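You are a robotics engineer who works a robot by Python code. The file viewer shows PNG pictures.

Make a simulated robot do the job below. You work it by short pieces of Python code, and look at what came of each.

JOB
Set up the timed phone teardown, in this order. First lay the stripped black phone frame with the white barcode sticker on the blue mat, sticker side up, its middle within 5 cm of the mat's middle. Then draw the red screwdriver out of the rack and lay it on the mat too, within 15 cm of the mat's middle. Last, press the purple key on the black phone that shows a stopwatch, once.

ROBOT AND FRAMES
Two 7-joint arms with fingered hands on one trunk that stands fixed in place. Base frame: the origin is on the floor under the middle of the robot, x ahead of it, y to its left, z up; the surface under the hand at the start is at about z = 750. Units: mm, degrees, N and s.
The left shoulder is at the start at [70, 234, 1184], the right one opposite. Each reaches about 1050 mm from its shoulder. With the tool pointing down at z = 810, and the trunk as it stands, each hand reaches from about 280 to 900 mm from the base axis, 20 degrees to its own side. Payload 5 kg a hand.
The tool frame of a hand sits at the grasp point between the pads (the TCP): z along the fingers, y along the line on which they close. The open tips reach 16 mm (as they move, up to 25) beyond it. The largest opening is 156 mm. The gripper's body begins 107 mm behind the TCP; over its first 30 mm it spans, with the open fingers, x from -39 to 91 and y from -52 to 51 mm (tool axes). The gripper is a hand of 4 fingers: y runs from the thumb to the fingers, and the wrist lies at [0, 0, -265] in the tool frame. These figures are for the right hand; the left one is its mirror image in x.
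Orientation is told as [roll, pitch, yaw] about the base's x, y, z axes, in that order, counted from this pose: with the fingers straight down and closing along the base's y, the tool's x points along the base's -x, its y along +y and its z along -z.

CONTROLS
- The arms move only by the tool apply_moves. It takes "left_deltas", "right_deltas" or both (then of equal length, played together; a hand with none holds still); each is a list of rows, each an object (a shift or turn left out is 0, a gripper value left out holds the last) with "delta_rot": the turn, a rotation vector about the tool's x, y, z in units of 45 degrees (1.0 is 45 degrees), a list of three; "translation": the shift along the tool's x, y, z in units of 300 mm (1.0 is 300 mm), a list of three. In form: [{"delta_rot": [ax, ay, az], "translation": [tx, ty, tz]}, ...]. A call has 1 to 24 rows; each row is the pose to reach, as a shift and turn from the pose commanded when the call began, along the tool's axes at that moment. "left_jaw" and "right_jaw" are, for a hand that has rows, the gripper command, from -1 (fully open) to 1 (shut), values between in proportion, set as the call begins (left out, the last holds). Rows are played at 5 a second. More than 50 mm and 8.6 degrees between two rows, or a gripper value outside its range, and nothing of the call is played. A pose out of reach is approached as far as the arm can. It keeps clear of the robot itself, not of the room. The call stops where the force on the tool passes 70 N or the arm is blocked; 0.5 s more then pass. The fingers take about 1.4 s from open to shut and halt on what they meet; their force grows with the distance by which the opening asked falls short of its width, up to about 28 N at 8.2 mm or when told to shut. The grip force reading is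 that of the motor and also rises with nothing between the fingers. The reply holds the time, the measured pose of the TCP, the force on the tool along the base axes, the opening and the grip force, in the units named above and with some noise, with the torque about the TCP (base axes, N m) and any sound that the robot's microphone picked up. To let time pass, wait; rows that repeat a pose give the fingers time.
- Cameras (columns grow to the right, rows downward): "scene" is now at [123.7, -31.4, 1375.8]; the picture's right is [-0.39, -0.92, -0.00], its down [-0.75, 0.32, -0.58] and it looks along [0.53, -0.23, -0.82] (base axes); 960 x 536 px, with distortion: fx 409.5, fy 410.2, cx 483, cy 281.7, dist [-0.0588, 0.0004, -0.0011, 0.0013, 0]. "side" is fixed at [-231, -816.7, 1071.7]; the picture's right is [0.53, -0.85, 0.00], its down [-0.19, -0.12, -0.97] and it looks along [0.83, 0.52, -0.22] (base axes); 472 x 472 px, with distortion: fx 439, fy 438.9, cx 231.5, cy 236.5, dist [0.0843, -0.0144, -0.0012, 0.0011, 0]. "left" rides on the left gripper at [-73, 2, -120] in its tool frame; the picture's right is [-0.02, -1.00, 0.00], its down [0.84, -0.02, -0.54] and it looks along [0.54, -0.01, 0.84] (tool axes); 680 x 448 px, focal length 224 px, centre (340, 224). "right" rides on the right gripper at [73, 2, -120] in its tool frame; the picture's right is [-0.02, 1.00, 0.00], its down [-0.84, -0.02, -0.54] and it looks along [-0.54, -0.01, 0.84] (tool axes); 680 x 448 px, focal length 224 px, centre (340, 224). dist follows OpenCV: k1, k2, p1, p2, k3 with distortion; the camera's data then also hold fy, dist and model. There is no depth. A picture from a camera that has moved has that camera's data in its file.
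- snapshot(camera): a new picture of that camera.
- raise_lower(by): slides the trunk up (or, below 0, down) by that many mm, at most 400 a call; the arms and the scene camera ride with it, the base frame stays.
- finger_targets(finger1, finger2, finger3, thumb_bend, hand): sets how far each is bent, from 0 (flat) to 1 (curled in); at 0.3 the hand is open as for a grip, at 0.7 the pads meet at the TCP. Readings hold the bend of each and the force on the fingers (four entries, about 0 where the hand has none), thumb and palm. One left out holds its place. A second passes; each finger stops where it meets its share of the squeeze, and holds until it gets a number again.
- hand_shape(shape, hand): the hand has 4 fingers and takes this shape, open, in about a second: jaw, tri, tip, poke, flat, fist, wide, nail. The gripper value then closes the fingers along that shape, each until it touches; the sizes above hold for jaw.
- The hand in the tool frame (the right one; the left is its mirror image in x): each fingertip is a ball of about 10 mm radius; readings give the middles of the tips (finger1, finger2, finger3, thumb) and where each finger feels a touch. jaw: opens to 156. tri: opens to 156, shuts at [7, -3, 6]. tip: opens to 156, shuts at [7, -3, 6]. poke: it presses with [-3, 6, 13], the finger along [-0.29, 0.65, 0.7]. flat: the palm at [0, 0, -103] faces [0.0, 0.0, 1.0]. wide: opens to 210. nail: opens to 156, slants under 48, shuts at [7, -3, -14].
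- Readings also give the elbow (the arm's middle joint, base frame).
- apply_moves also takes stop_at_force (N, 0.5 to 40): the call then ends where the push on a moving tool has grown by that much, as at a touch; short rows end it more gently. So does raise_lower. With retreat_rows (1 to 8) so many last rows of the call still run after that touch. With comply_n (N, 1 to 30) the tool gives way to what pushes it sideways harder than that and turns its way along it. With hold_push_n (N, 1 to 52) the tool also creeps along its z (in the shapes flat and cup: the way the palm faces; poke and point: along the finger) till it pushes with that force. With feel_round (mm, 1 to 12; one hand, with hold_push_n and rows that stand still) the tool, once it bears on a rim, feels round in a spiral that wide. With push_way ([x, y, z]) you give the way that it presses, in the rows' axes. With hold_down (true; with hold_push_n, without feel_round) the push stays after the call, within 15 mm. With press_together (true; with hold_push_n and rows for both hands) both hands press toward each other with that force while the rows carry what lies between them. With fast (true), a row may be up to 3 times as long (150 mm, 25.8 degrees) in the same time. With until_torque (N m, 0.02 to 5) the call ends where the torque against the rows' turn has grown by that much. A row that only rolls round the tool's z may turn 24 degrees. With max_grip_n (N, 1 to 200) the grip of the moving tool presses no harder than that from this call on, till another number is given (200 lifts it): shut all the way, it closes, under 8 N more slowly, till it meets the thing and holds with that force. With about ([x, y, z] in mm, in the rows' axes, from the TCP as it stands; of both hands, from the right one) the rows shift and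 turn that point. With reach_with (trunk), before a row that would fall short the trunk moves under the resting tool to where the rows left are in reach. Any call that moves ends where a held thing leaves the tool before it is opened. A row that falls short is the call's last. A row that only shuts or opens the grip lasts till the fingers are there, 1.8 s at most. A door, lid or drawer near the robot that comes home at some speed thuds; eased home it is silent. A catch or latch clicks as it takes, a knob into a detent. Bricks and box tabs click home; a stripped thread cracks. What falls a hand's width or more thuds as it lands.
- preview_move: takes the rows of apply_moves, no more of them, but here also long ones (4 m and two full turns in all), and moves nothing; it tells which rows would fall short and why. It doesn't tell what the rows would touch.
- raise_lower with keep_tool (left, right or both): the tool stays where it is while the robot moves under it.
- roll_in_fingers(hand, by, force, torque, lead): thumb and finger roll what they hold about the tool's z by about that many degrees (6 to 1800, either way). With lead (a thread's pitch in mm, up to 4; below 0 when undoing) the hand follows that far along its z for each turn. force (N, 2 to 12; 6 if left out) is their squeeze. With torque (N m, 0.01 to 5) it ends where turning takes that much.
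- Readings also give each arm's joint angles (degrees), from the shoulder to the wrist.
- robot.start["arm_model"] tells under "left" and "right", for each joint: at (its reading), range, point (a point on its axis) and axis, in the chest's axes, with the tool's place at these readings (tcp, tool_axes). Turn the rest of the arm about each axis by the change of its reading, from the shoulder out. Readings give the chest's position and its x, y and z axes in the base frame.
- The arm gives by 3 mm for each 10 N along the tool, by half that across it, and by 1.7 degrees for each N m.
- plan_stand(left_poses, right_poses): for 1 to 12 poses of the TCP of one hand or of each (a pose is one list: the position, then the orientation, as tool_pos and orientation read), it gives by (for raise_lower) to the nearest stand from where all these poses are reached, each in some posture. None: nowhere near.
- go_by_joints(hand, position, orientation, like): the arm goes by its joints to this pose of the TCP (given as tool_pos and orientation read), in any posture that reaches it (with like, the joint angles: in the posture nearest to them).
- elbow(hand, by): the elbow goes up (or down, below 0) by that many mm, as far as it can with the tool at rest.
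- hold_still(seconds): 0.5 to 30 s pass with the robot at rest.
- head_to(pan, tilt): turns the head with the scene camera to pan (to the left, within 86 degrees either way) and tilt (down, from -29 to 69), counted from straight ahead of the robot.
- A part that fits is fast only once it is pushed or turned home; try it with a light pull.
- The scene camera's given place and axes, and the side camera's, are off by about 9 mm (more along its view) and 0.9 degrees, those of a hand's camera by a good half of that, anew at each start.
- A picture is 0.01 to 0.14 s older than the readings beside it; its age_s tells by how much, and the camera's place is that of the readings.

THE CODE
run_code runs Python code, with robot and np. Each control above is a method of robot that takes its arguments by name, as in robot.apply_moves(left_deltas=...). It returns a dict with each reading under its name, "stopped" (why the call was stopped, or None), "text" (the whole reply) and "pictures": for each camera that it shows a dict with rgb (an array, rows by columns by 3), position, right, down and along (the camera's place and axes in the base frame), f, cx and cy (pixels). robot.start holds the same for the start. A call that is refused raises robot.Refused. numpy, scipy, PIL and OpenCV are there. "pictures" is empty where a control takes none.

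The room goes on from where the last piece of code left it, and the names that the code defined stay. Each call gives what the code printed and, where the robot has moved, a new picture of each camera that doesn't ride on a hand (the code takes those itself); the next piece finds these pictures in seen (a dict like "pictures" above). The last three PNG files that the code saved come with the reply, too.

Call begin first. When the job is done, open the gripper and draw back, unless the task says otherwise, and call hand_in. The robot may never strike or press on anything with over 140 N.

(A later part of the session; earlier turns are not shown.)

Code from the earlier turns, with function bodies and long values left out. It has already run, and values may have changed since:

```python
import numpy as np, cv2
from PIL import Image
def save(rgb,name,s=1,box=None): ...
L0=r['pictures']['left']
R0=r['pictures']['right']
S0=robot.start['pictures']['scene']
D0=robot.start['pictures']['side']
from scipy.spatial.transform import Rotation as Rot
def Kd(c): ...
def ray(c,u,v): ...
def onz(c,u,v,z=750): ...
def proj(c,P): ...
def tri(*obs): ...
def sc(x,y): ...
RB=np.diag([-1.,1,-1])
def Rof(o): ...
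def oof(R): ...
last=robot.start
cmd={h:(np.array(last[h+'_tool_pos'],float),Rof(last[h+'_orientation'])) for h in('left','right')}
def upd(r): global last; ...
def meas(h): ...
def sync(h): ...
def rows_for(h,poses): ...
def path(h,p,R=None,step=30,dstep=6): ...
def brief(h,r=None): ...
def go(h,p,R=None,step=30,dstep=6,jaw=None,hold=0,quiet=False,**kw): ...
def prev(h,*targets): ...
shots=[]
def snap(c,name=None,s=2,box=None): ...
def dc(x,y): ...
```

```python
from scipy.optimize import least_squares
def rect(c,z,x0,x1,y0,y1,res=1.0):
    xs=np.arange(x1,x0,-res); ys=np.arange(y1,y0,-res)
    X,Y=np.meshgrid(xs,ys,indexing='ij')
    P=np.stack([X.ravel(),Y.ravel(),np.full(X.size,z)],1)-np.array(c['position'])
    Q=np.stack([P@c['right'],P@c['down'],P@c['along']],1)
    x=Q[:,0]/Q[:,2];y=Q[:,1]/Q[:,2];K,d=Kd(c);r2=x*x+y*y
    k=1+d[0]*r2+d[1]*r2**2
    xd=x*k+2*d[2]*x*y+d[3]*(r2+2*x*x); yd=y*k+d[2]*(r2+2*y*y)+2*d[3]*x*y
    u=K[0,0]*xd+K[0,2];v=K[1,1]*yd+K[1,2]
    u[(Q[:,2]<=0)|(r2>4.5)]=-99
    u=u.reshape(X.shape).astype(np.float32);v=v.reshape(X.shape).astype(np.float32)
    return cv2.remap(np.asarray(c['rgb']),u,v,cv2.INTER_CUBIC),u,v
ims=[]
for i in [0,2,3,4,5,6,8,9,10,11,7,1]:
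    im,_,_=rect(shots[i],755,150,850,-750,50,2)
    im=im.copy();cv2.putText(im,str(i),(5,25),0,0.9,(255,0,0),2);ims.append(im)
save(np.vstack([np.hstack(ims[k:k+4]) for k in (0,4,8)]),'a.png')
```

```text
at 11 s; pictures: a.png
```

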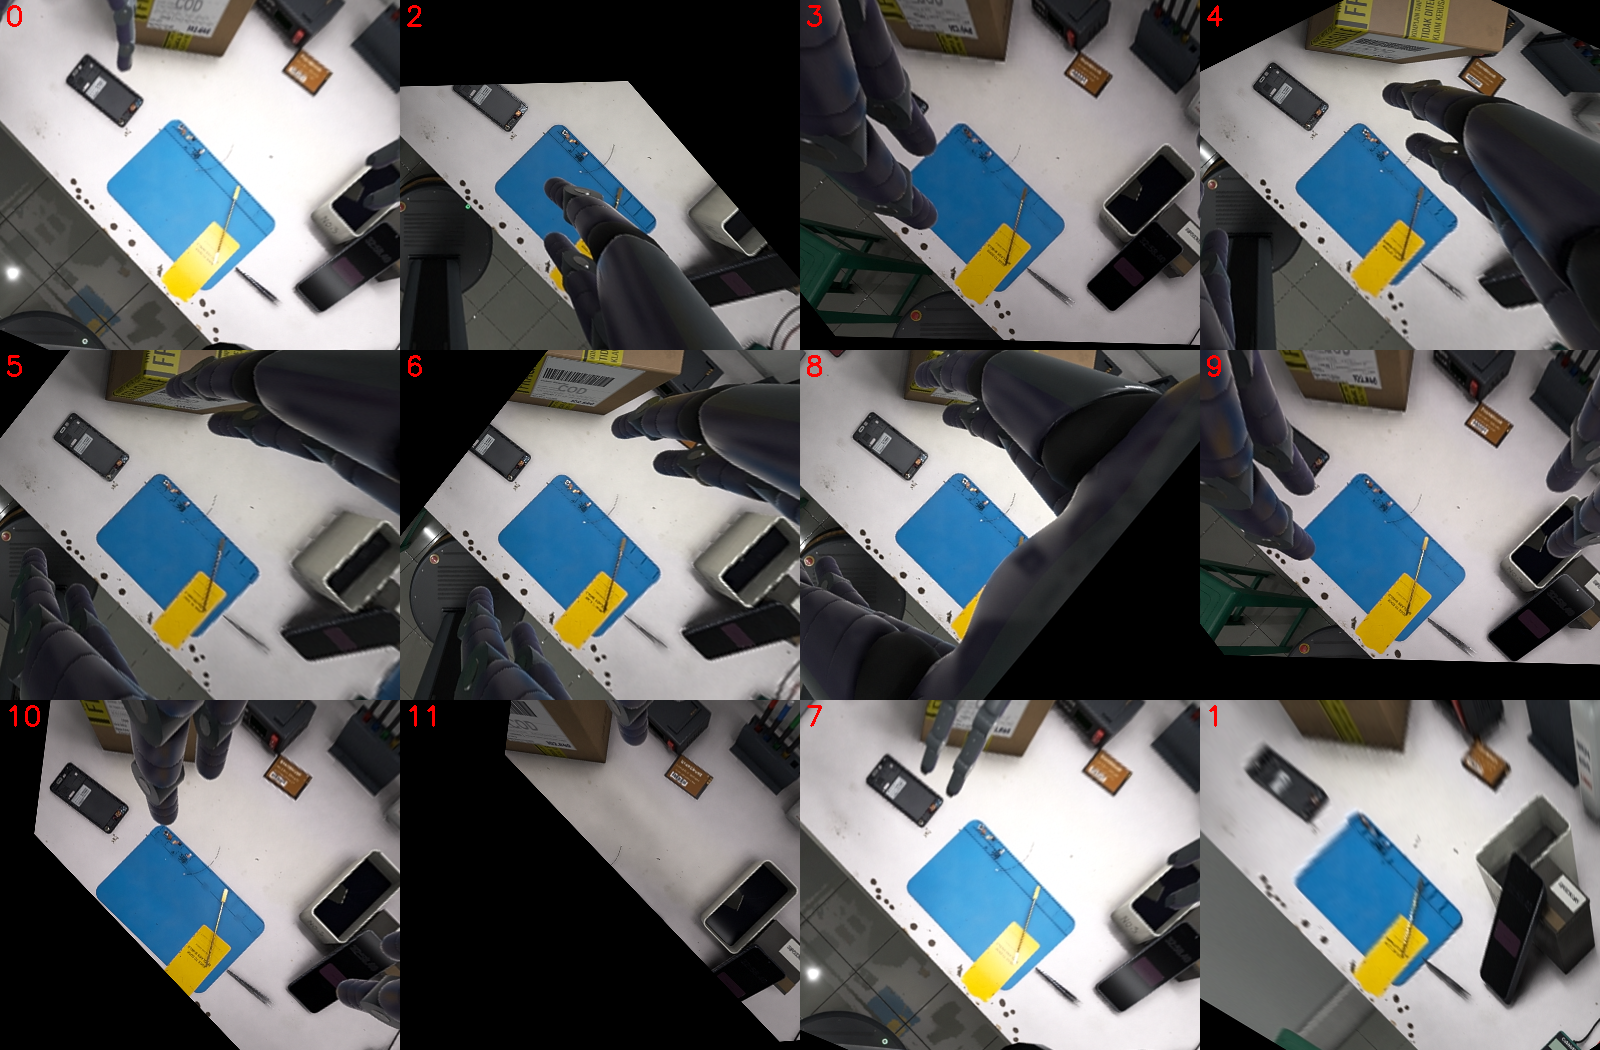

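```python
sift=cv2.SIFT_create(contrastThreshold=0.015)
def feats(c):
    im,u,v=rect(c,755,150,850,-750,50,1)
    g=cv2.cvtColor(im,cv2.COLOR_RGB2GRAY)
    k=sift.detect(g,None)
    seen_=set();kk=[]
    for p in k:
        key=(round(p.pt[0],1),round(p.pt[1],1))
        if key in seen_ or p.size>22 or p.size<3: continue
        seen_.add(key);p.angle=0;kk.append(p)
    kk,d=sift.compute(g,kk)
    xy=np.array([p.pt for p in kk],np.float32)-0.25
    uv=np.stack([cv2.remap(m,xy[:,:1].copy(),xy[:,1:].copy(),cv2.INTER_LINEAR)[:,0] for m in(u,v)],1)
    return xy,uv,d
F={i:feats(shots[i]) for i in [0,1,2,3,4,5,6,7,8,9,10,11]}
pairs=[]
def matchall(ids):
    out=[]
    for a in ids:
        for b in ids:
            if b<=a or (shots[a]['cam']==shots[b]['cam']=='scene'): continue
            xa,ua,da=F[a];xb,ub,db=F[b]
            D=np.sqrt(np.maximum(0,(da**2).sum(1)[:,None]+(db**2).sum(1)[None]-2*da@db.T))
            G=np.linalg.norm(xa[:,None]-xb[None],axis=2)
            D[G>45]=999
            j=D.argmin(1);ok=(D.min(1)<230)&(D.argmin(0)[j]==np.arange(len(j)))
            ia=np.where(ok)[0];ib=j[ok]
            if len(ia)<10: continue
            H,m=cv2.findHomography(xa[ia],xb[ib],cv2.RANSAC,1.5)
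            if H is None: continue
            m=m[:,0]>0
            if m.sum()<10: continue
            out.append((a,b,ua[ia[m]],ub[ib[m]]))
    return out
pairs=matchall(list(F))
print([(a,b,len(u)) for a,b,u,v in pairs])
cams=['left','right','scene','side']
def corr(c,x,extra=None):
    k=cams.index(c['cam']);t=x[6*k:6*k+3];w=x[6*k+3:6*k+6]
    if extra is not None: t=t+extra[:3];w=w+extra[3:]
    M=np.stack([c['right'],c['down'],c['along']],1)
    M2=M@Rot.from_rotvec(w,degrees=True).as_matrix()
    o=dict(c);o['position']=np.array(c['position'])+M@t;o['right'],o['down'],o['along']=M2.T
    return o
def rays(c,uv):
    K,d=Kd(c);n=cv2.undistortPoints(np.asarray(uv,float).reshape(-1,1,2),K,d)[:,0]
    return n[:,:1]*np.array(c['right'])+n[:,1:]*np.array(c['down'])+np.array(c['along'])
def onzs(c,uv,z):
    r=rays(c,uv);p=np.array(c['position']);return p+r*((z-p[2])/r[:,2:])
ids=sorted(F)
def resid(x):
    C={i:corr(shots[i],x,x[25+6*n:31+6*n]) for n,i in enumerate(ids)};out=[]
    for a,b,ua,ub in pairs:
        out.append(((onzs(C[a],ua,x[24])-onzs(C[b],ub,x[24]))[:,:2]).ravel()/1.5)
    pri=np.array([3]*3+[.35]*3+[3]*3+[.35]*3+[7]*3+[.6]*3+[7]*3+[.6]*3)
    out.append(x[:24]/pri); out.append(x[25:]/np.tile([.5]*3+[.08]*3,len(ids)))
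    return np.concatenate(out)
x0=np.zeros(25+6*len(ids));x0[24]=755
sol=least_squares(resid,x0,loss='soft_l1');X=sol.x
np.set_printoptions(precision=2)
print(X[:24].reshape(4,6),X[24],np.sqrt(np.mean(sol.fun**2)));print(X[25:].reshape(-1,6))
np.set_printoptions(precision=1)
```

```text
[(0, 1, 20), (0, 2, 34), (0, 3, 33), (0, 4, 46), (0, 5, 40), (0, 6, 48), (0, 8, 41), (0, 9, 31), (0, 10, 23), (1, 3, 15), (1, 4, 23), (1, 5, 26), (1, 6, 19), (1, 7, 18), (1, 8, 12), (1, 10, 10), (2, 3, 13), (2, 4, 41), (2, 5, 33), (2, 6, 38), (2, 7, 36), (2, 8, 58), (2, 9, 10), (3, 4, 30), (3, 5, 18), (3, 6, 25), (3, 7, 32), (3, 8, 14), (3, 9, 68), (3, 10, 48), (3, 11, 10), (4, 5, 90), (4, 6, 84), (4, 7, 50), (4, 8, 64), (4, 9, 32), (4, 10, 32), (5, 6, 73), (5, 7, 34), (5, 8, 51), (5, 9, 17), (5, 10, 18), (6, 7, 45), (6, 8, 57), (6, 9, 24), (6, 10, 22), (7, 8, 41), (7, 9, 34), (7, 10, 30), (8, 9, 20), (8, 10, 17), (9, 10, 48), (9, 11, 10), (10, 11, 12)]
[[  0.7    2.53  -7.64  -0.22  -0.13  -0.3 ]
 [  1.06   0.2    4.99   0.42  -0.03   0.49]
 [  1.95 -15.58  -4.73  -2.16  -1.43  -0.8 ]
 [  5.34  -3.81 -10.81  -0.52  -0.61   0.7 ]] 754.7528357318595 0.8020364703374169
[[ 0.08  0.04 -0.12  0.   -0.01 -0.  ]
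 [ 0.02 -0.02 -0.03 -0.01 -0.01  0.01]
 [-0.12  0.03 -2.22 -0.5   0.18  0.04]
 [-0.05  0.5   0.11  0.01  0.01 -0.03]
 [ 0.2   0.08  1.06 -0.22  0.07 -0.  ]
 [ 0.1   0.05  1.02  0.16 -0.   -0.05]
 [-0.36 -0.59 -0.68  0.09 -0.07 -0.15]
 [-0.07 -0.08  0.1  -0.01 -0.   -0.01]
 [ 0.14  0.33 -0.09  0.01 -0.23  0.16]
 [ 0.23  0.18 -1.43  0.01  0.03 -0.03]
 [ 0.07 -0.04  0.22 -0.18 -0.04  0.12]
 [-0.23 -1.89  0.27  0.11 -0.    0.  ]]
at 11 s; pictures: none, as the robot has not moved
```

```python
def C(i):
    c=shots[i] if isinstance(i,int) else i
    if isinstance(i,int) and i in ids:
        n=ids.index(i); return corr(c,X,X[25+6*n:31+6*n])
    return corr(c,X)
def h2(x,y): return (x/2-0.25,y/2-0.25)
for i,pts in[(5,[(671,166),(772,169),(755,378),(673,376)]),(8,[(726,312),(812,312),(807,494),(728,494)])]:
    q=np.array([onz(C(i),*h2(*p),760) for p in pts]);print(i,q[:,:2].tolist(),q.mean(0),np.linalg.norm(np.roll(q,1,0)-q,axis=1))
print('box bot FL',tri((C(5),*h2(850,232)),(C(8),*h2(883,358)),(C(10),*h2(1183,352))))
print('box top FL',tri((C(5),*h2(958,268)),(C(8),*h2(1020,333))))
print('box top FR',tri((C(6),*h2(1134,387)),(C(11),*h2(1204,299)),(C(3),*h2(797,685))))
print('box bot FR',tri((C(6),*h2(972,303)),(C(11),*h2(1009,247)),(C(3),*h2(773,577))))
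print('red top',tri((C(11),*h2(771,577)),(C(10),*h2(770,709)),(C(6),*h2(1212,594)),(C(3),*h2(545,678)),(C(0),*sc(808,70))))
print('blue top',tri((C(11),*h2(744,572)),(C(10),*h2(750,706)),(C(6),*h2(1185,612)),(C(0),*sc(838,80))))
print('mat',[onz(C(10),*h2(*p),755) for p in[(573,33),(1072,3),(965,335),(610,348)]])
def still(t=0.5): return upd(robot.hold_still(seconds=t))
go('left',[630,-95,930],[0,0,50]); still(); snap('left','a.png')
```

```text
5 [[676.9953380947885, -50.77238636806521], [728.2168567116603, -93.24805665219718], [637.7561826914249, -211.78029126554696], [584.6360228969625, -167.90739902569283]] [ 656.9 -130.9  760. ] [149.2  66.5 149.1  68.9]
8 [[674.109494757401, -50.862592614159944], [727.8182288760204, -93.89103934428522], [635.921961426509, -211.3298508644882], [583.8367584750528, -169.33784993534562]] [ 655.4 -131.4  760. ] [148.9  68.8 149.1  66.9]
box bot FL (array([ 752.1, -160. ,  757.3]), [0.4, 0.4, 0.1])
box top FL (array([ 755.3, -157.2,  903.4]), [0.5, 0.5])
box top FR (array([ 725.1, -360.2,  899.5]), [0.7, 0.8, 0.9])
box bot FR (array([ 725.8, -358.4,  751.3]), [1.1, 0.5, 1.5])
red top (array([ 759.7, -642.5,  863.3]), [1.5, 1.0, 1.2, 1.0, 0.6])
blue top (array([ 739.1, -653.5,  863.9]), [1.6, 0.3, 1.2, 0.7])
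mat [array([ 262., -346.,  755.]), array([ 467., -136.,  755.]), array([ 606.6, -277.1,  755. ]), array([ 400.1, -485.5,  755. ])]
left t 12.8 pos [632.1, -94.1, 932.4] ori [-0.2, 0.0, 49.9] F [1.0, 0.2, -0.8] w 155.9 gf 0.1 ff [0.0, 0.1, 0.1, 0.0, 0.1, 0.0] stop None
shot 12 left
at 13 s; pictures: scene, side, a.png
```

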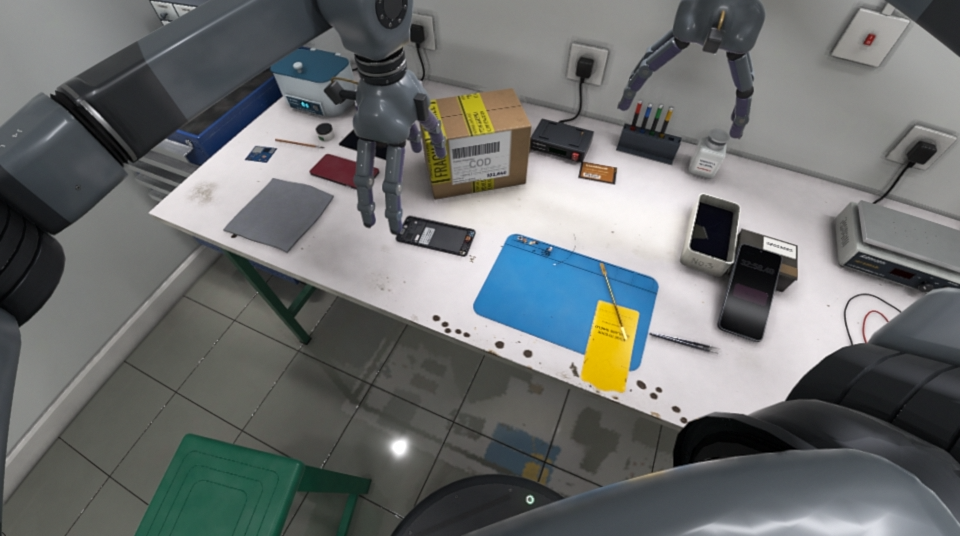

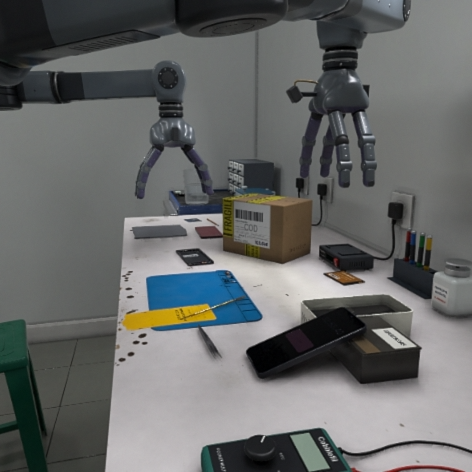

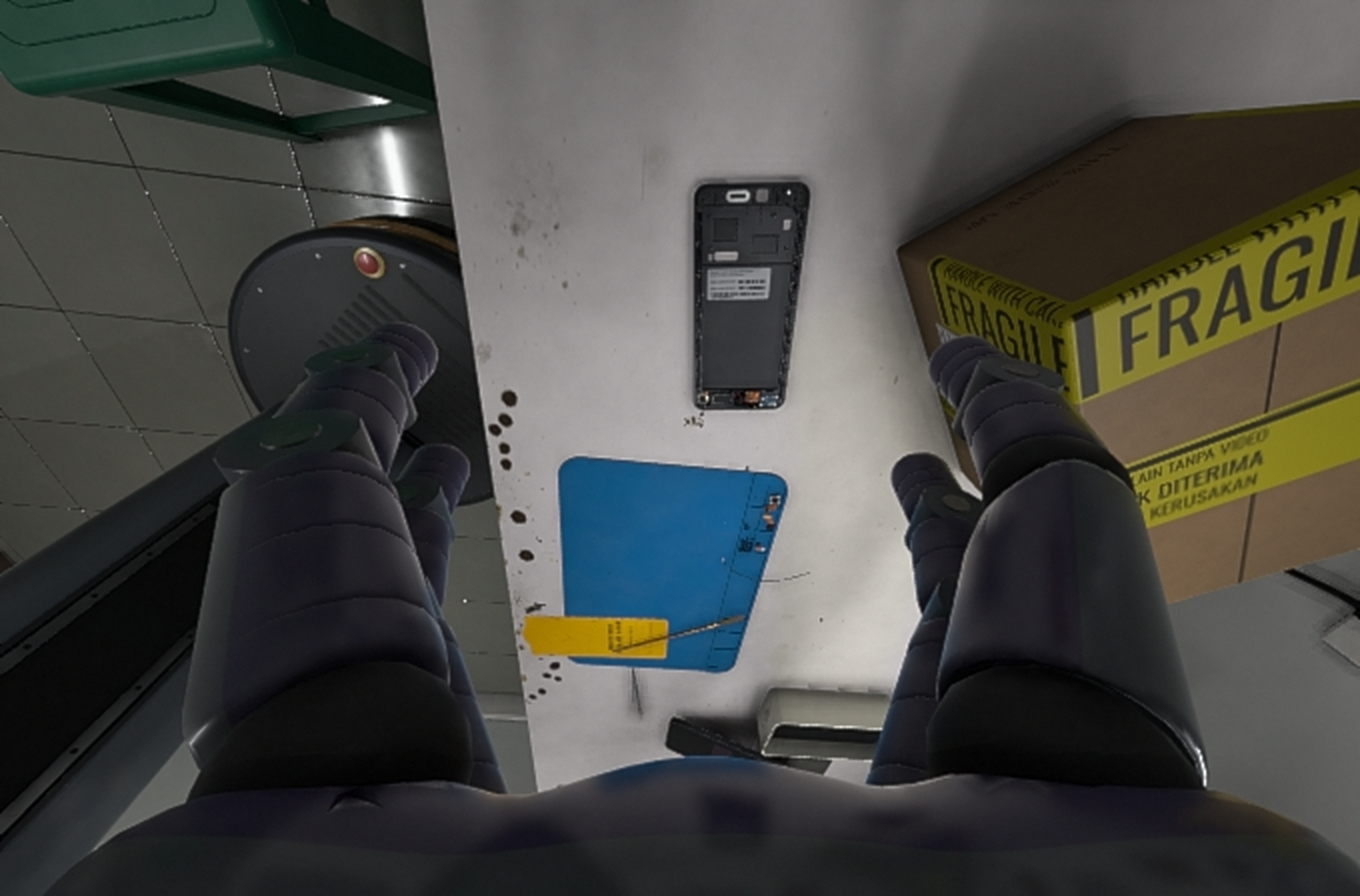

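```python
def jaw(h,v,n=4,**kw):
    p,R=cmd[h]
    r=upd(robot.apply_moves(**{h+'_deltas':[dict(translation=[0,0,0],delta_rot=[0,0,0])]*n,h+'_jaw':v},**kw))
    print(v,r[h+'_grip_width'],r[h+'_fingertips'],r[h+'_bend'],r[h+'_finger forces'],r['stopped']);return r
for v in(-0.3,-0.1,0.1,0.3,-0.15): jaw('left',v)
q=np.array([onz(C(12),*h2(*p),760) for p in [(695,182),(810,181),(783,409),(695,409)]]);print(q,q.mean(0))
print('sticker',tri((C(12),*h2(738,284)),(C(5),*h2(711,262)),(C(8),*h2(763,385)),(C(10),*h2(1211,227)),(C(6),*h2(729,44)),(C(2),*h2(824,48))))
```

```text
-0.3 100.4 [[-22.1, 59.4, 5.3], [22.1, 60.3, 6.0], [22.1, -60.3, 6.5], [-21.8, -60.9, 7.1]] [0.44, 0.44, 0.44, 0.45] [0.0, 0.0, 0.0, 0.0, 0.0, 0.0] None
-0.1 85.7 [[-21.7, 51.7, 5.4], [21.9, 52.3, 6.6], [22.8, -51.8, 6.0], [-21.2, -52.1, 6.8]] [0.48, 0.48, 0.48, 0.48] [0.0, 0.0, 0.1, 0.0, 0.0, 0.0] None
0.1 70.2 [[-22.1, 43.8, 6.1], [22.3, 44.0, 6.8], [21.3, -43.7, 6.3], [-21.7, -43.9, 6.1]] [0.52, 0.52, 0.52, 0.52] [0.0, 0.0, 0.0, 0.1, 0.0, 0.0] None
0.3 53.1 [[-22.3, 35.8, 5.5], [22.1, 36.1, 6.3], [22.7, -36.0, 6.4], [-22.6, -35.8, 6.7]] [0.56, 0.56, 0.56, 0.56] [0.0, 0.1, 0.0, 0.0, 0.1, 0.0] None
-0.15 89.3 [[-21.4, 54.5, 5.6], [21.4, 54.1, 6.4], [22.0, -53.9, 5.9], [-22.1, -53.5, 6.2]] [0.47, 0.47, 0.47, 0.47] [0.0, 0.0, 0.1, 0.1, 0.1, 0.0] None
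[[ 676.7  -51.3  760. ]
 [ 728.7  -92.1  760. ]
 [ 638.8 -209.7  760. ]
 [ 586.8 -168.4  760. ]] [ 657.8 -130.4  760. ]
sticker (array([ 662.7, -115.5,  755.1]), [1.2, 0.5, 0.4, 0.7, 0.1, 0.8])
at 22 s; pictures: scene, side
```

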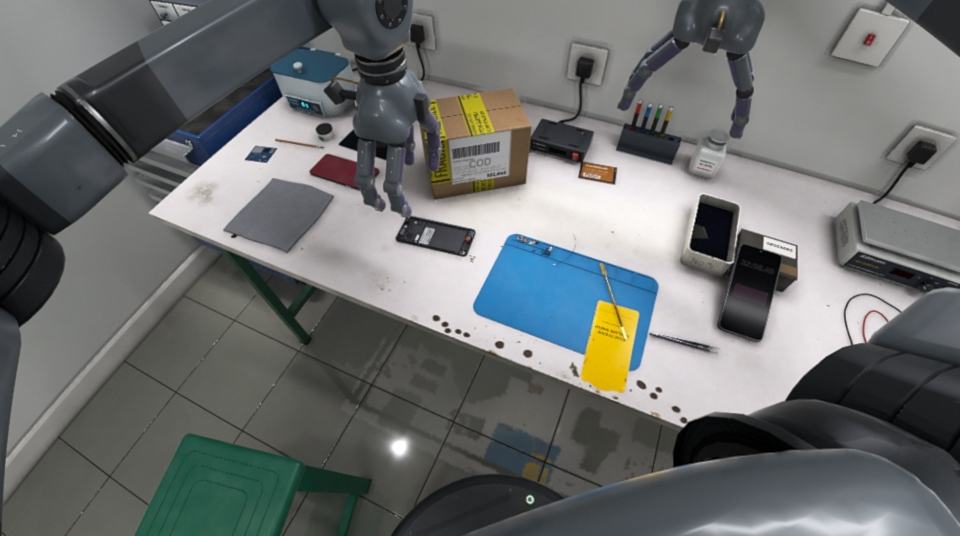

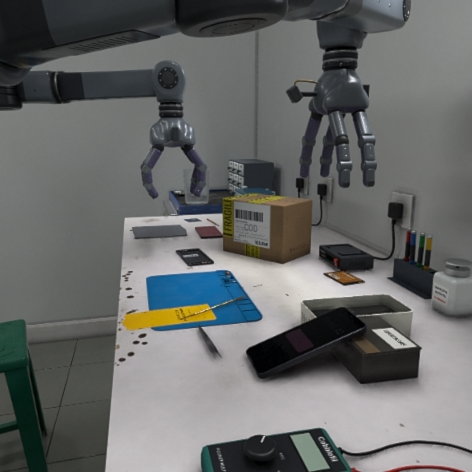

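```python
go('left',[657,-131,900],[0,0,52]); go('left',[657,-131,815],step=20); still()
P=snap('left','a.png')
def overlay(c,pts,name,s=2,box=None,col=(255,0,0)):
    im=np.array(Image.fromarray(np.asarray(c['rgb'])).resize((c['rgb'].shape[1]*s,c['rgb'].shape[0]*s),Image.LANCZOS))
    for u,v in proj(c,pts): cv2.circle(im,(int(round((u+.5)*s-.5)),int(round((v+.5)*s-.5))),3,col,1)
    if box: im=im[box[1]*s:box[3]*s,box[0]*s:box[2]*s]
    save(im,name)
p,R=meas('left')
tips=np.array(last['left_fingertips'])@R.T+p
print(tips)
t2=tips.copy();t2[:,2]=755
overlay(C(P),np.vstack([tips,t2,q]),'a.png')
```

```text
left t 22.8 pos [659.5, -132.5, 899.9] ori [0.2, 0.0, 51.8] F [0.4, 0.6, 0.4] w 89.4 gf 0.0 ff [0.1, 0.1, 0.1, 0.1, 0.0, 0.0] stop None
left t 24.1 pos [657.7, -131.6, 814.8] ori [0.1, 0.0, 51.8] F [0.4, -1.0, 0.9] w 89.4 gf 0.1 ff [0.1, 0.0, 0.0, 0.0, 0.0, 0.0] stop None
shot 13 left
[[ 628.2  -81.1  809.4]
 [ 602.1 -115.   808.6]
 [ 686.6 -182.2  809.1]
 [ 713.5 -147.3  808.8]]
at 25 s; pictures: scene, side, a.png
```

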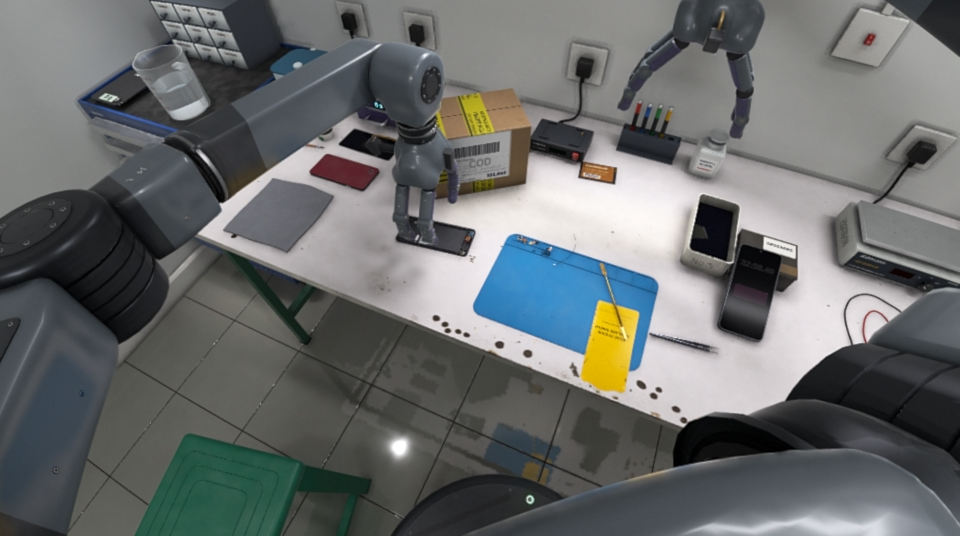

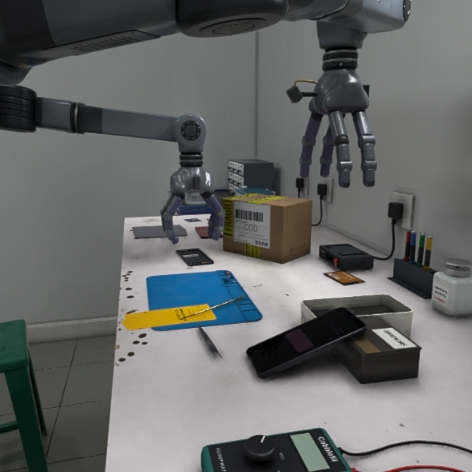

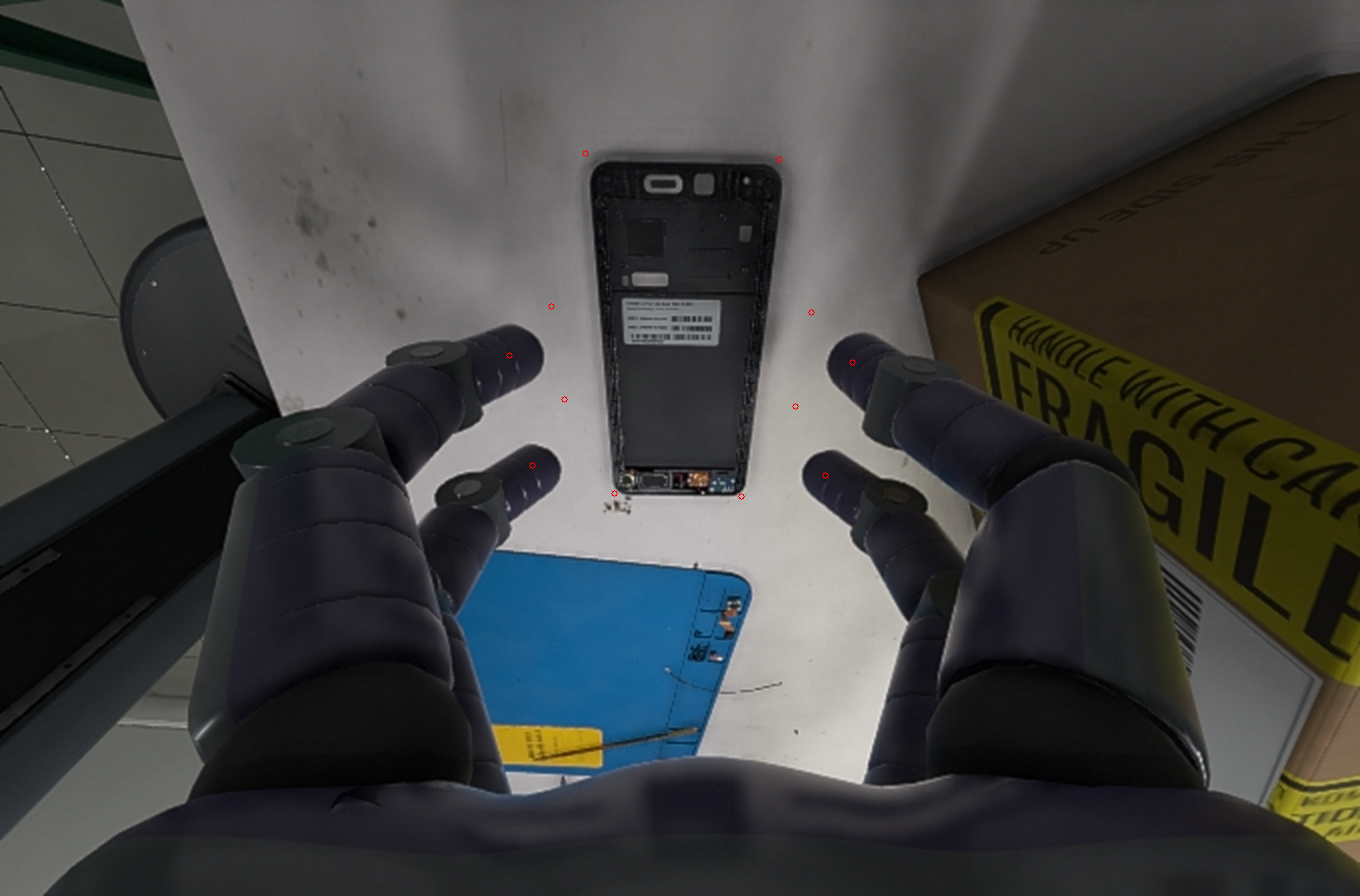

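```python
go('left',[657.5,-131,780],step=12,stop_at_force=4)
r=go('left',[657.5,-131,760],step=1.5,stop_at_force=2.5); print(r['text'])
still(); brief('left'); P=snap('left','a.png')
```

```text
left t 26.5 pos [658.5, -132.7, 779.2] ori [0.0, 0.0, 51.8] F [-0.3, 0.3, 0.0] w 89.4 gf 0.1 ff [0.0, 0.0, 0.0, 0.0, 0.1, 0.1] stop None
left t 29.2 pos [658.7, -131.3, 767.2] ori [0.0, 0.0, 51.8] F [0.9, 0.5, -0.4] w 89.4 gf 0.1 ff [0.4, 0.2, 0.1, 0.0, 0.1, 0.1] stop stopped in row 11 (left hand): the force on the tool changed by as much as was asked; the commanded pose now lies on the row's line, as far along as the tool got
time: 29.2
left_tool_pos: [658.7, -131.3, 767.2]
left_orientation: [0.0, 0.0, 51.8]
left_contact_force: [0.9, 0.5, -0.4]
left_moment: [0.02, -0.03, -0.01]
left_grip_width: 89.4
left_gripper_force: 0.1
left_shape: jaw
left_bend: [0.47, 0.47, 0.47, 0.47]
left_finger forces: [0.4, 0.2, 0.1, 0.0, 0.1, 0.1]
left_fingertips: [[-21.4, 54.5, 5.6], [21.4, 54.1, 6.4], [22.0, -53.9, 5.9], [-22.1, -53.5, 6.2]]
left_touch: [[-22.6, 55.9, 17.5], -, -, -]
left_joint angles: [78.2, 1.0, -92.3, 49.6, -97.5, 80.5, 11.1]
left_elbow: [412.7, 207.8, 1106.4]
right_tool_pos: [558.8, -538.9, 997.4]
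right_orientation: [-0.2, 0.0, -44.9]
right_contact_force: [0.6, 0.8, -0.7]
right_moment: [-0.02, 0.03, 0.01]
right_grip_width: 155.9
right_gripper_force: 0.0
right_shape: jaw
right_bend: [0.3, 0.3, 0.3, 0.3]
right_finger forces: [0.0, 0.1, 0.0, 0.1, 0.1, 0.0]
right_fingertips: [[23.0, 87.1, 6.1], [-22.6, 87.1, 5.9], [-22.0, -86.1, 6.3], [21.7, -86.2, 6.7]]
right_joint angles: [-45.7, 98.3, 51.1, 83.9, -84.8, 95.7, 135.2]
right_elbow: [136.6, -577.3, 1217.9]
left joints allow a turn about the tool's z of: [180.0, -160.0]
trunk travel left (down, up): [-565.0, 375.0]
chest position: [0.4, 0.3, 1178.2]
chest axes: [[1.0, 0.0, -0.0001], [0.0, 1.0, 0.0002], [0.0001, -0.0002, 1.0]]
head pan, tilt: [-23.0, 54.7]
stopped in row 11 (left hand): the force on the tool changed by as much as was asked; the commanded pose now lies on the row's line, as far along as the tool got
left t 29.7 pos [658.3, -130.8, 767.8] ori [0.0, 0.0, 51.8] F [-0.5, -0.5, 0.0] w 89.8 gf 0.1 ff [0.2, 0.3, 0.2, 0.0, 0.1, 0.1] stop None
shot 14 left
at 30 s; pictures: scene, side, a.png
```

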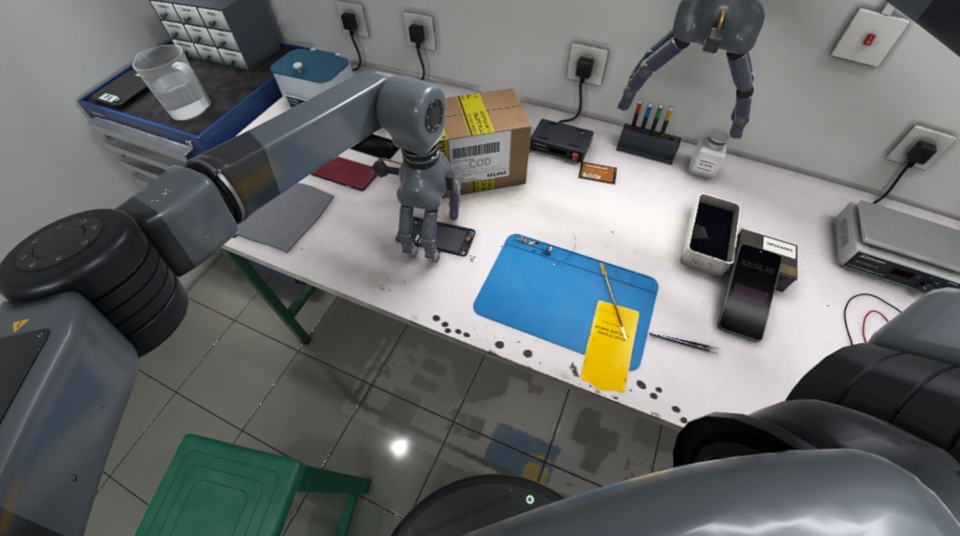

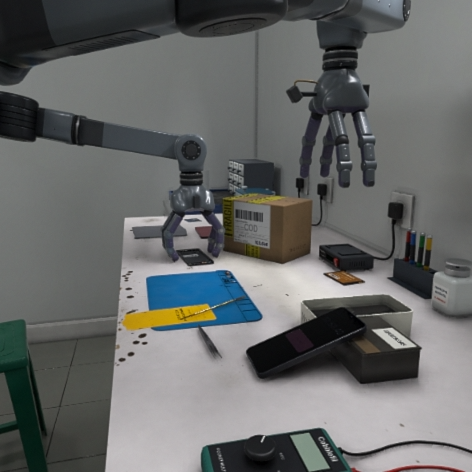

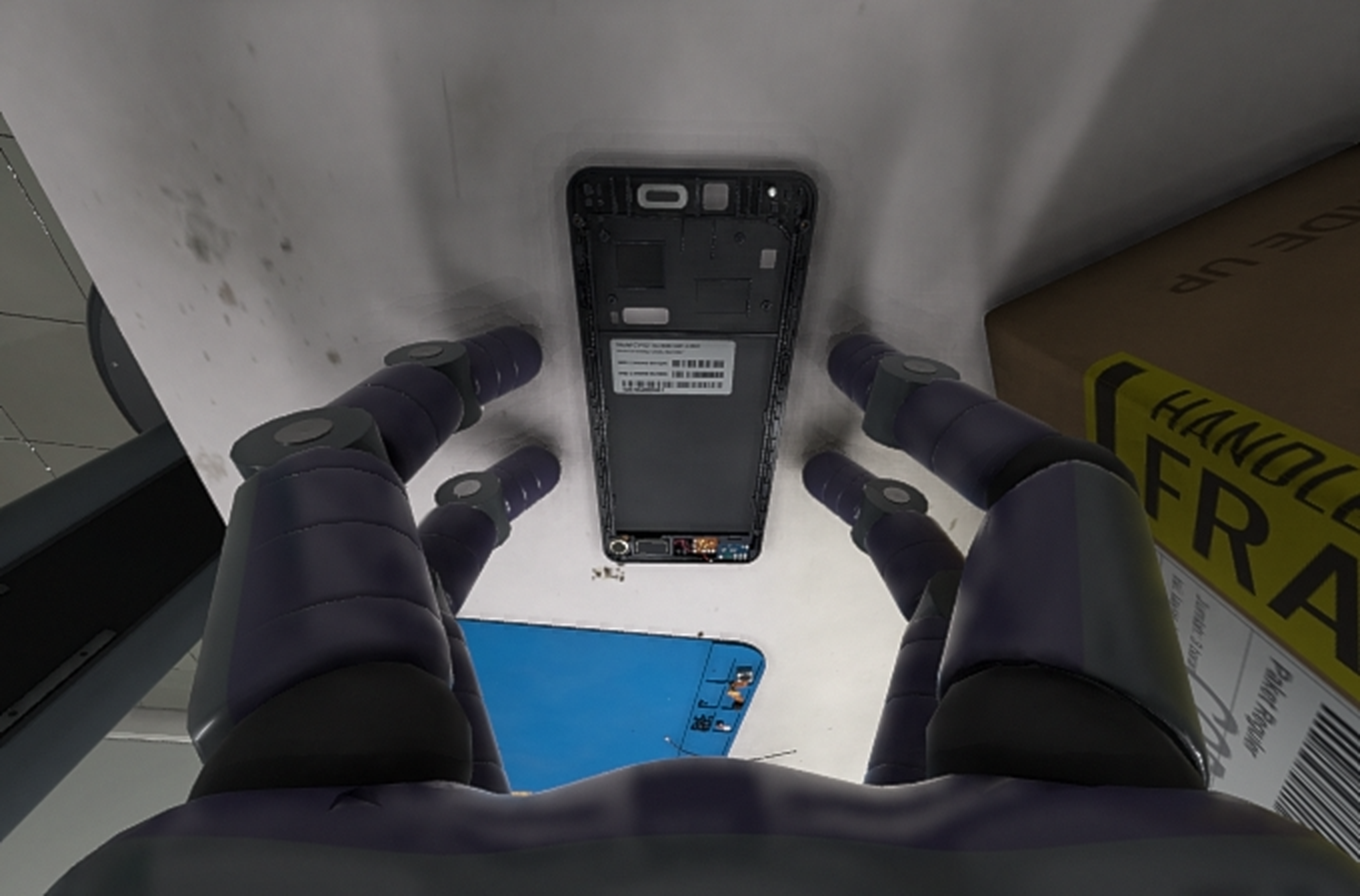

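```python
cmd['left']=(np.array([658.5,-131.3,767.2]),Rof([0,0,51.8]))
jaw('left',0.0,3,max_grip_n=12)
r=jaw('left',0.45,6,max_grip_n=12); print(r['text'])
snap('left','a.png')
```

```text
0.0 78.7 [[-21.9, 48.7, 5.9], [22.1, 49.3, 6.3], [22.9, -49.1, 6.1], [-22.5, -49.1, 5.8]] [0.5, 0.5, 0.5, 0.5] [0.0, 0.1, 0.3, 0.1, 0.1, 0.1] None
0.45 49.9 [[-22.3, 35.0, 5.8], [21.6, 34.8, 5.6], [21.7, -36.0, 5.8], [-22.0, -32.2, 5.9]] [0.57, 0.57, 0.57, 0.58] [11.2, 10.8, 11.9, 0.0, 8.4, 0.1] None
time: 33.0
left_tool_pos: [658.0, -131.1, 770.9]
left_orientation: [0.0, 0.1, 51.8]
left_contact_force: [-0.2, 0.2, 5.5]
left_mean force: [-0.67, 0.49, 4.13]
left_moment: [0.0, 0.11, 0.02]
left_grip_width: 49.9
left_gripper_force: 12.2
left_shape: jaw
left_bend: [0.57, 0.57, 0.57, 0.58]
left_finger forces: [11.2, 10.8, 11.9, 0.0, 8.4, 0.1]
left_fingertips: [[-22.3, 35.0, 5.8], [21.6, 34.8, 5.6], [21.7, -36.0, 5.8], [-22.0, -32.2, 5.9]]
left_touch: [[-23.4, 33.3, 16.9], [21.0, 33.4, 17.4], [23.8, -35.7, 17.2], [-19.9, -35.0, 16.2]]
left_joint angles: [78.3, 1.3, -92.1, 49.9, -97.3, 80.7, 11.2]
left_elbow: [414.8, 209.2, 1108.1]
right_tool_pos: [558.1, -541.4, 997.7]
right_orientation: [-0.2, -0.1, -44.9]
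right_contact_force: [-0.2, -1.1, 0.9]
right_mean force: [-0.15, -0.15, -0.02]
right_moment: [-0.02, -0.01, 0.01]
right_grip_width: 155.9
right_gripper_force: 0.0
right_shape: jaw
right_bend: [0.3, 0.3, 0.3, 0.3]
right_finger forces: [0.0, 0.0, 0.0, 0.0, 0.0, 0.1]
right_fingertips: [[23.0, 87.1, 6.1], [-22.6, 87.1, 5.9], [-22.0, -86.1, 6.3], [21.7, -86.2, 6.7]]
right_joint angles: [-45.7, 98.3, 51.1, 83.9, -84.8, 95.7, 135.2]
right_elbow: [136.6, -577.3, 1217.9]
left joints allow a turn about the tool's z of: [180.0, -160.0]
trunk travel left (down, up): [-565.0, 375.0]
chest position: [-1.3, -0.1, 1179.8]
chest axes: [[1.0, 0.0, 0.0004], [0.0, 1.0, 0.0001], [-0.0004, -0.0001, 1.0]]
head pan, tilt: [-23.0, 54.7]
shot 15 left
at 33 s; pictures: scene, side, a.png
```

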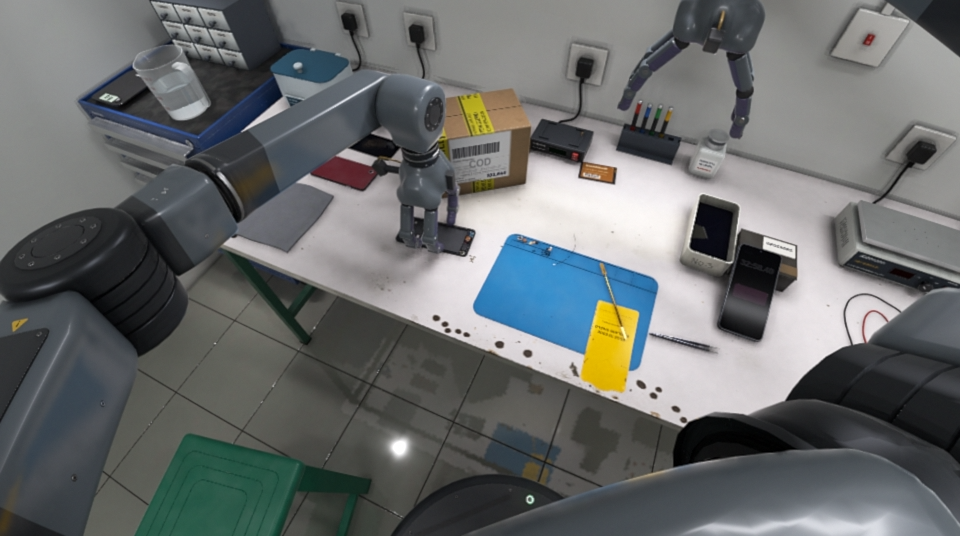

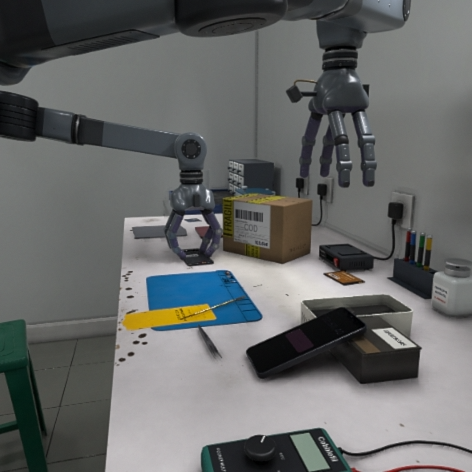

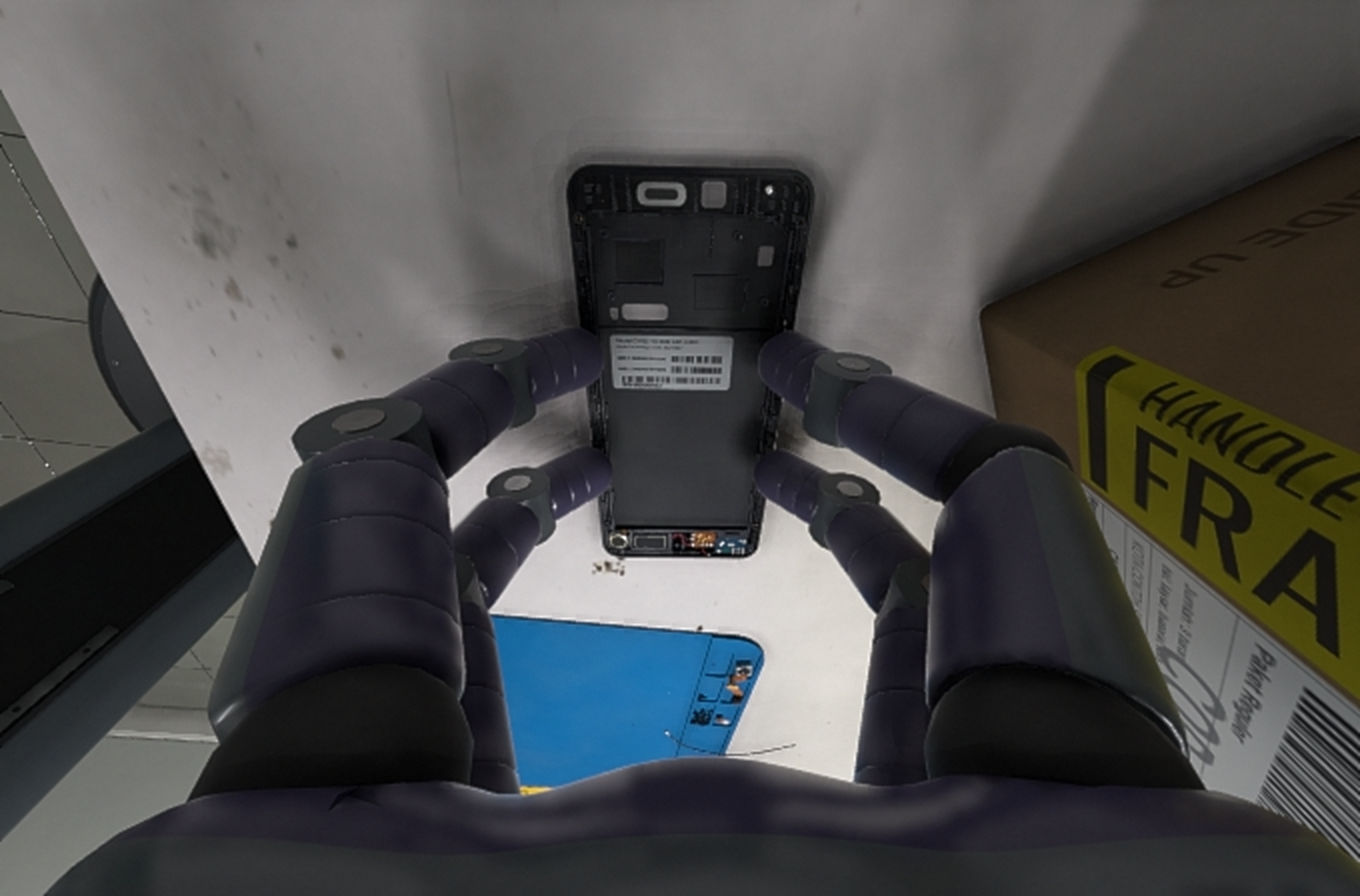

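```python
r=go('left',[658.5,-131.3,777],step=2,hold=3); print(r['text'][:700])
snap('left','a.png'); snap('side','b.png',6,(150,210,250,290))
```

```text
left t 34.6 pos [658.1, -132.6, 776.3] ori [0.0, 0.0, 51.8] F [0.5, 1.1, -1.1] w 49.8 gf 12.3 ff [10.6, 10.1, 11.7, 0.0, 8.7, 0.1] stop None
time: 34.6
left_tool_pos: [658.1, -132.6, 776.3]
left_orientation: [0.0, 0.0, 51.8]
left_contact_force: [0.5, 1.1, -1.1]
left_mean force: [0.05, -0.02, -0.31]
left_moment: [-0.02, -0.01, 0.0]
left_grip_width: 49.8
left_gripper_force: 12.3
left_shape: jaw
left_bend: [0.57, 0.57, 0.57, 0.58]
left_finger forces: [10.6, 10.1, 11.7, 0.0, 8.7, 0.1]
left_fingertips: [[-22.3, 35.0, 5.8], [21.6, 34.8, 5.6], [21.7, -36.0, 5.8], [-22.0, -32.2, 5.9]]
left_touch: [[-24.0, 33.6, 16.6], [21.4, 33.7, 17.0], [23.1, -35.1, 17.3], [-20.3, -35.0, 15.4]]
left_joint angles: [78.8, 1.4, -92.0, 50.3, -97.2, 81.1, 11.4]
left_elbow: [418.5, 210.0, 1111.7]
right_tool_pos: [559.0, -540.8, 996.9]
right_orientation: [-0.
shot 16 left
shot 17 side
at 35 s; pictures: scene, side, a.png, b.png
```

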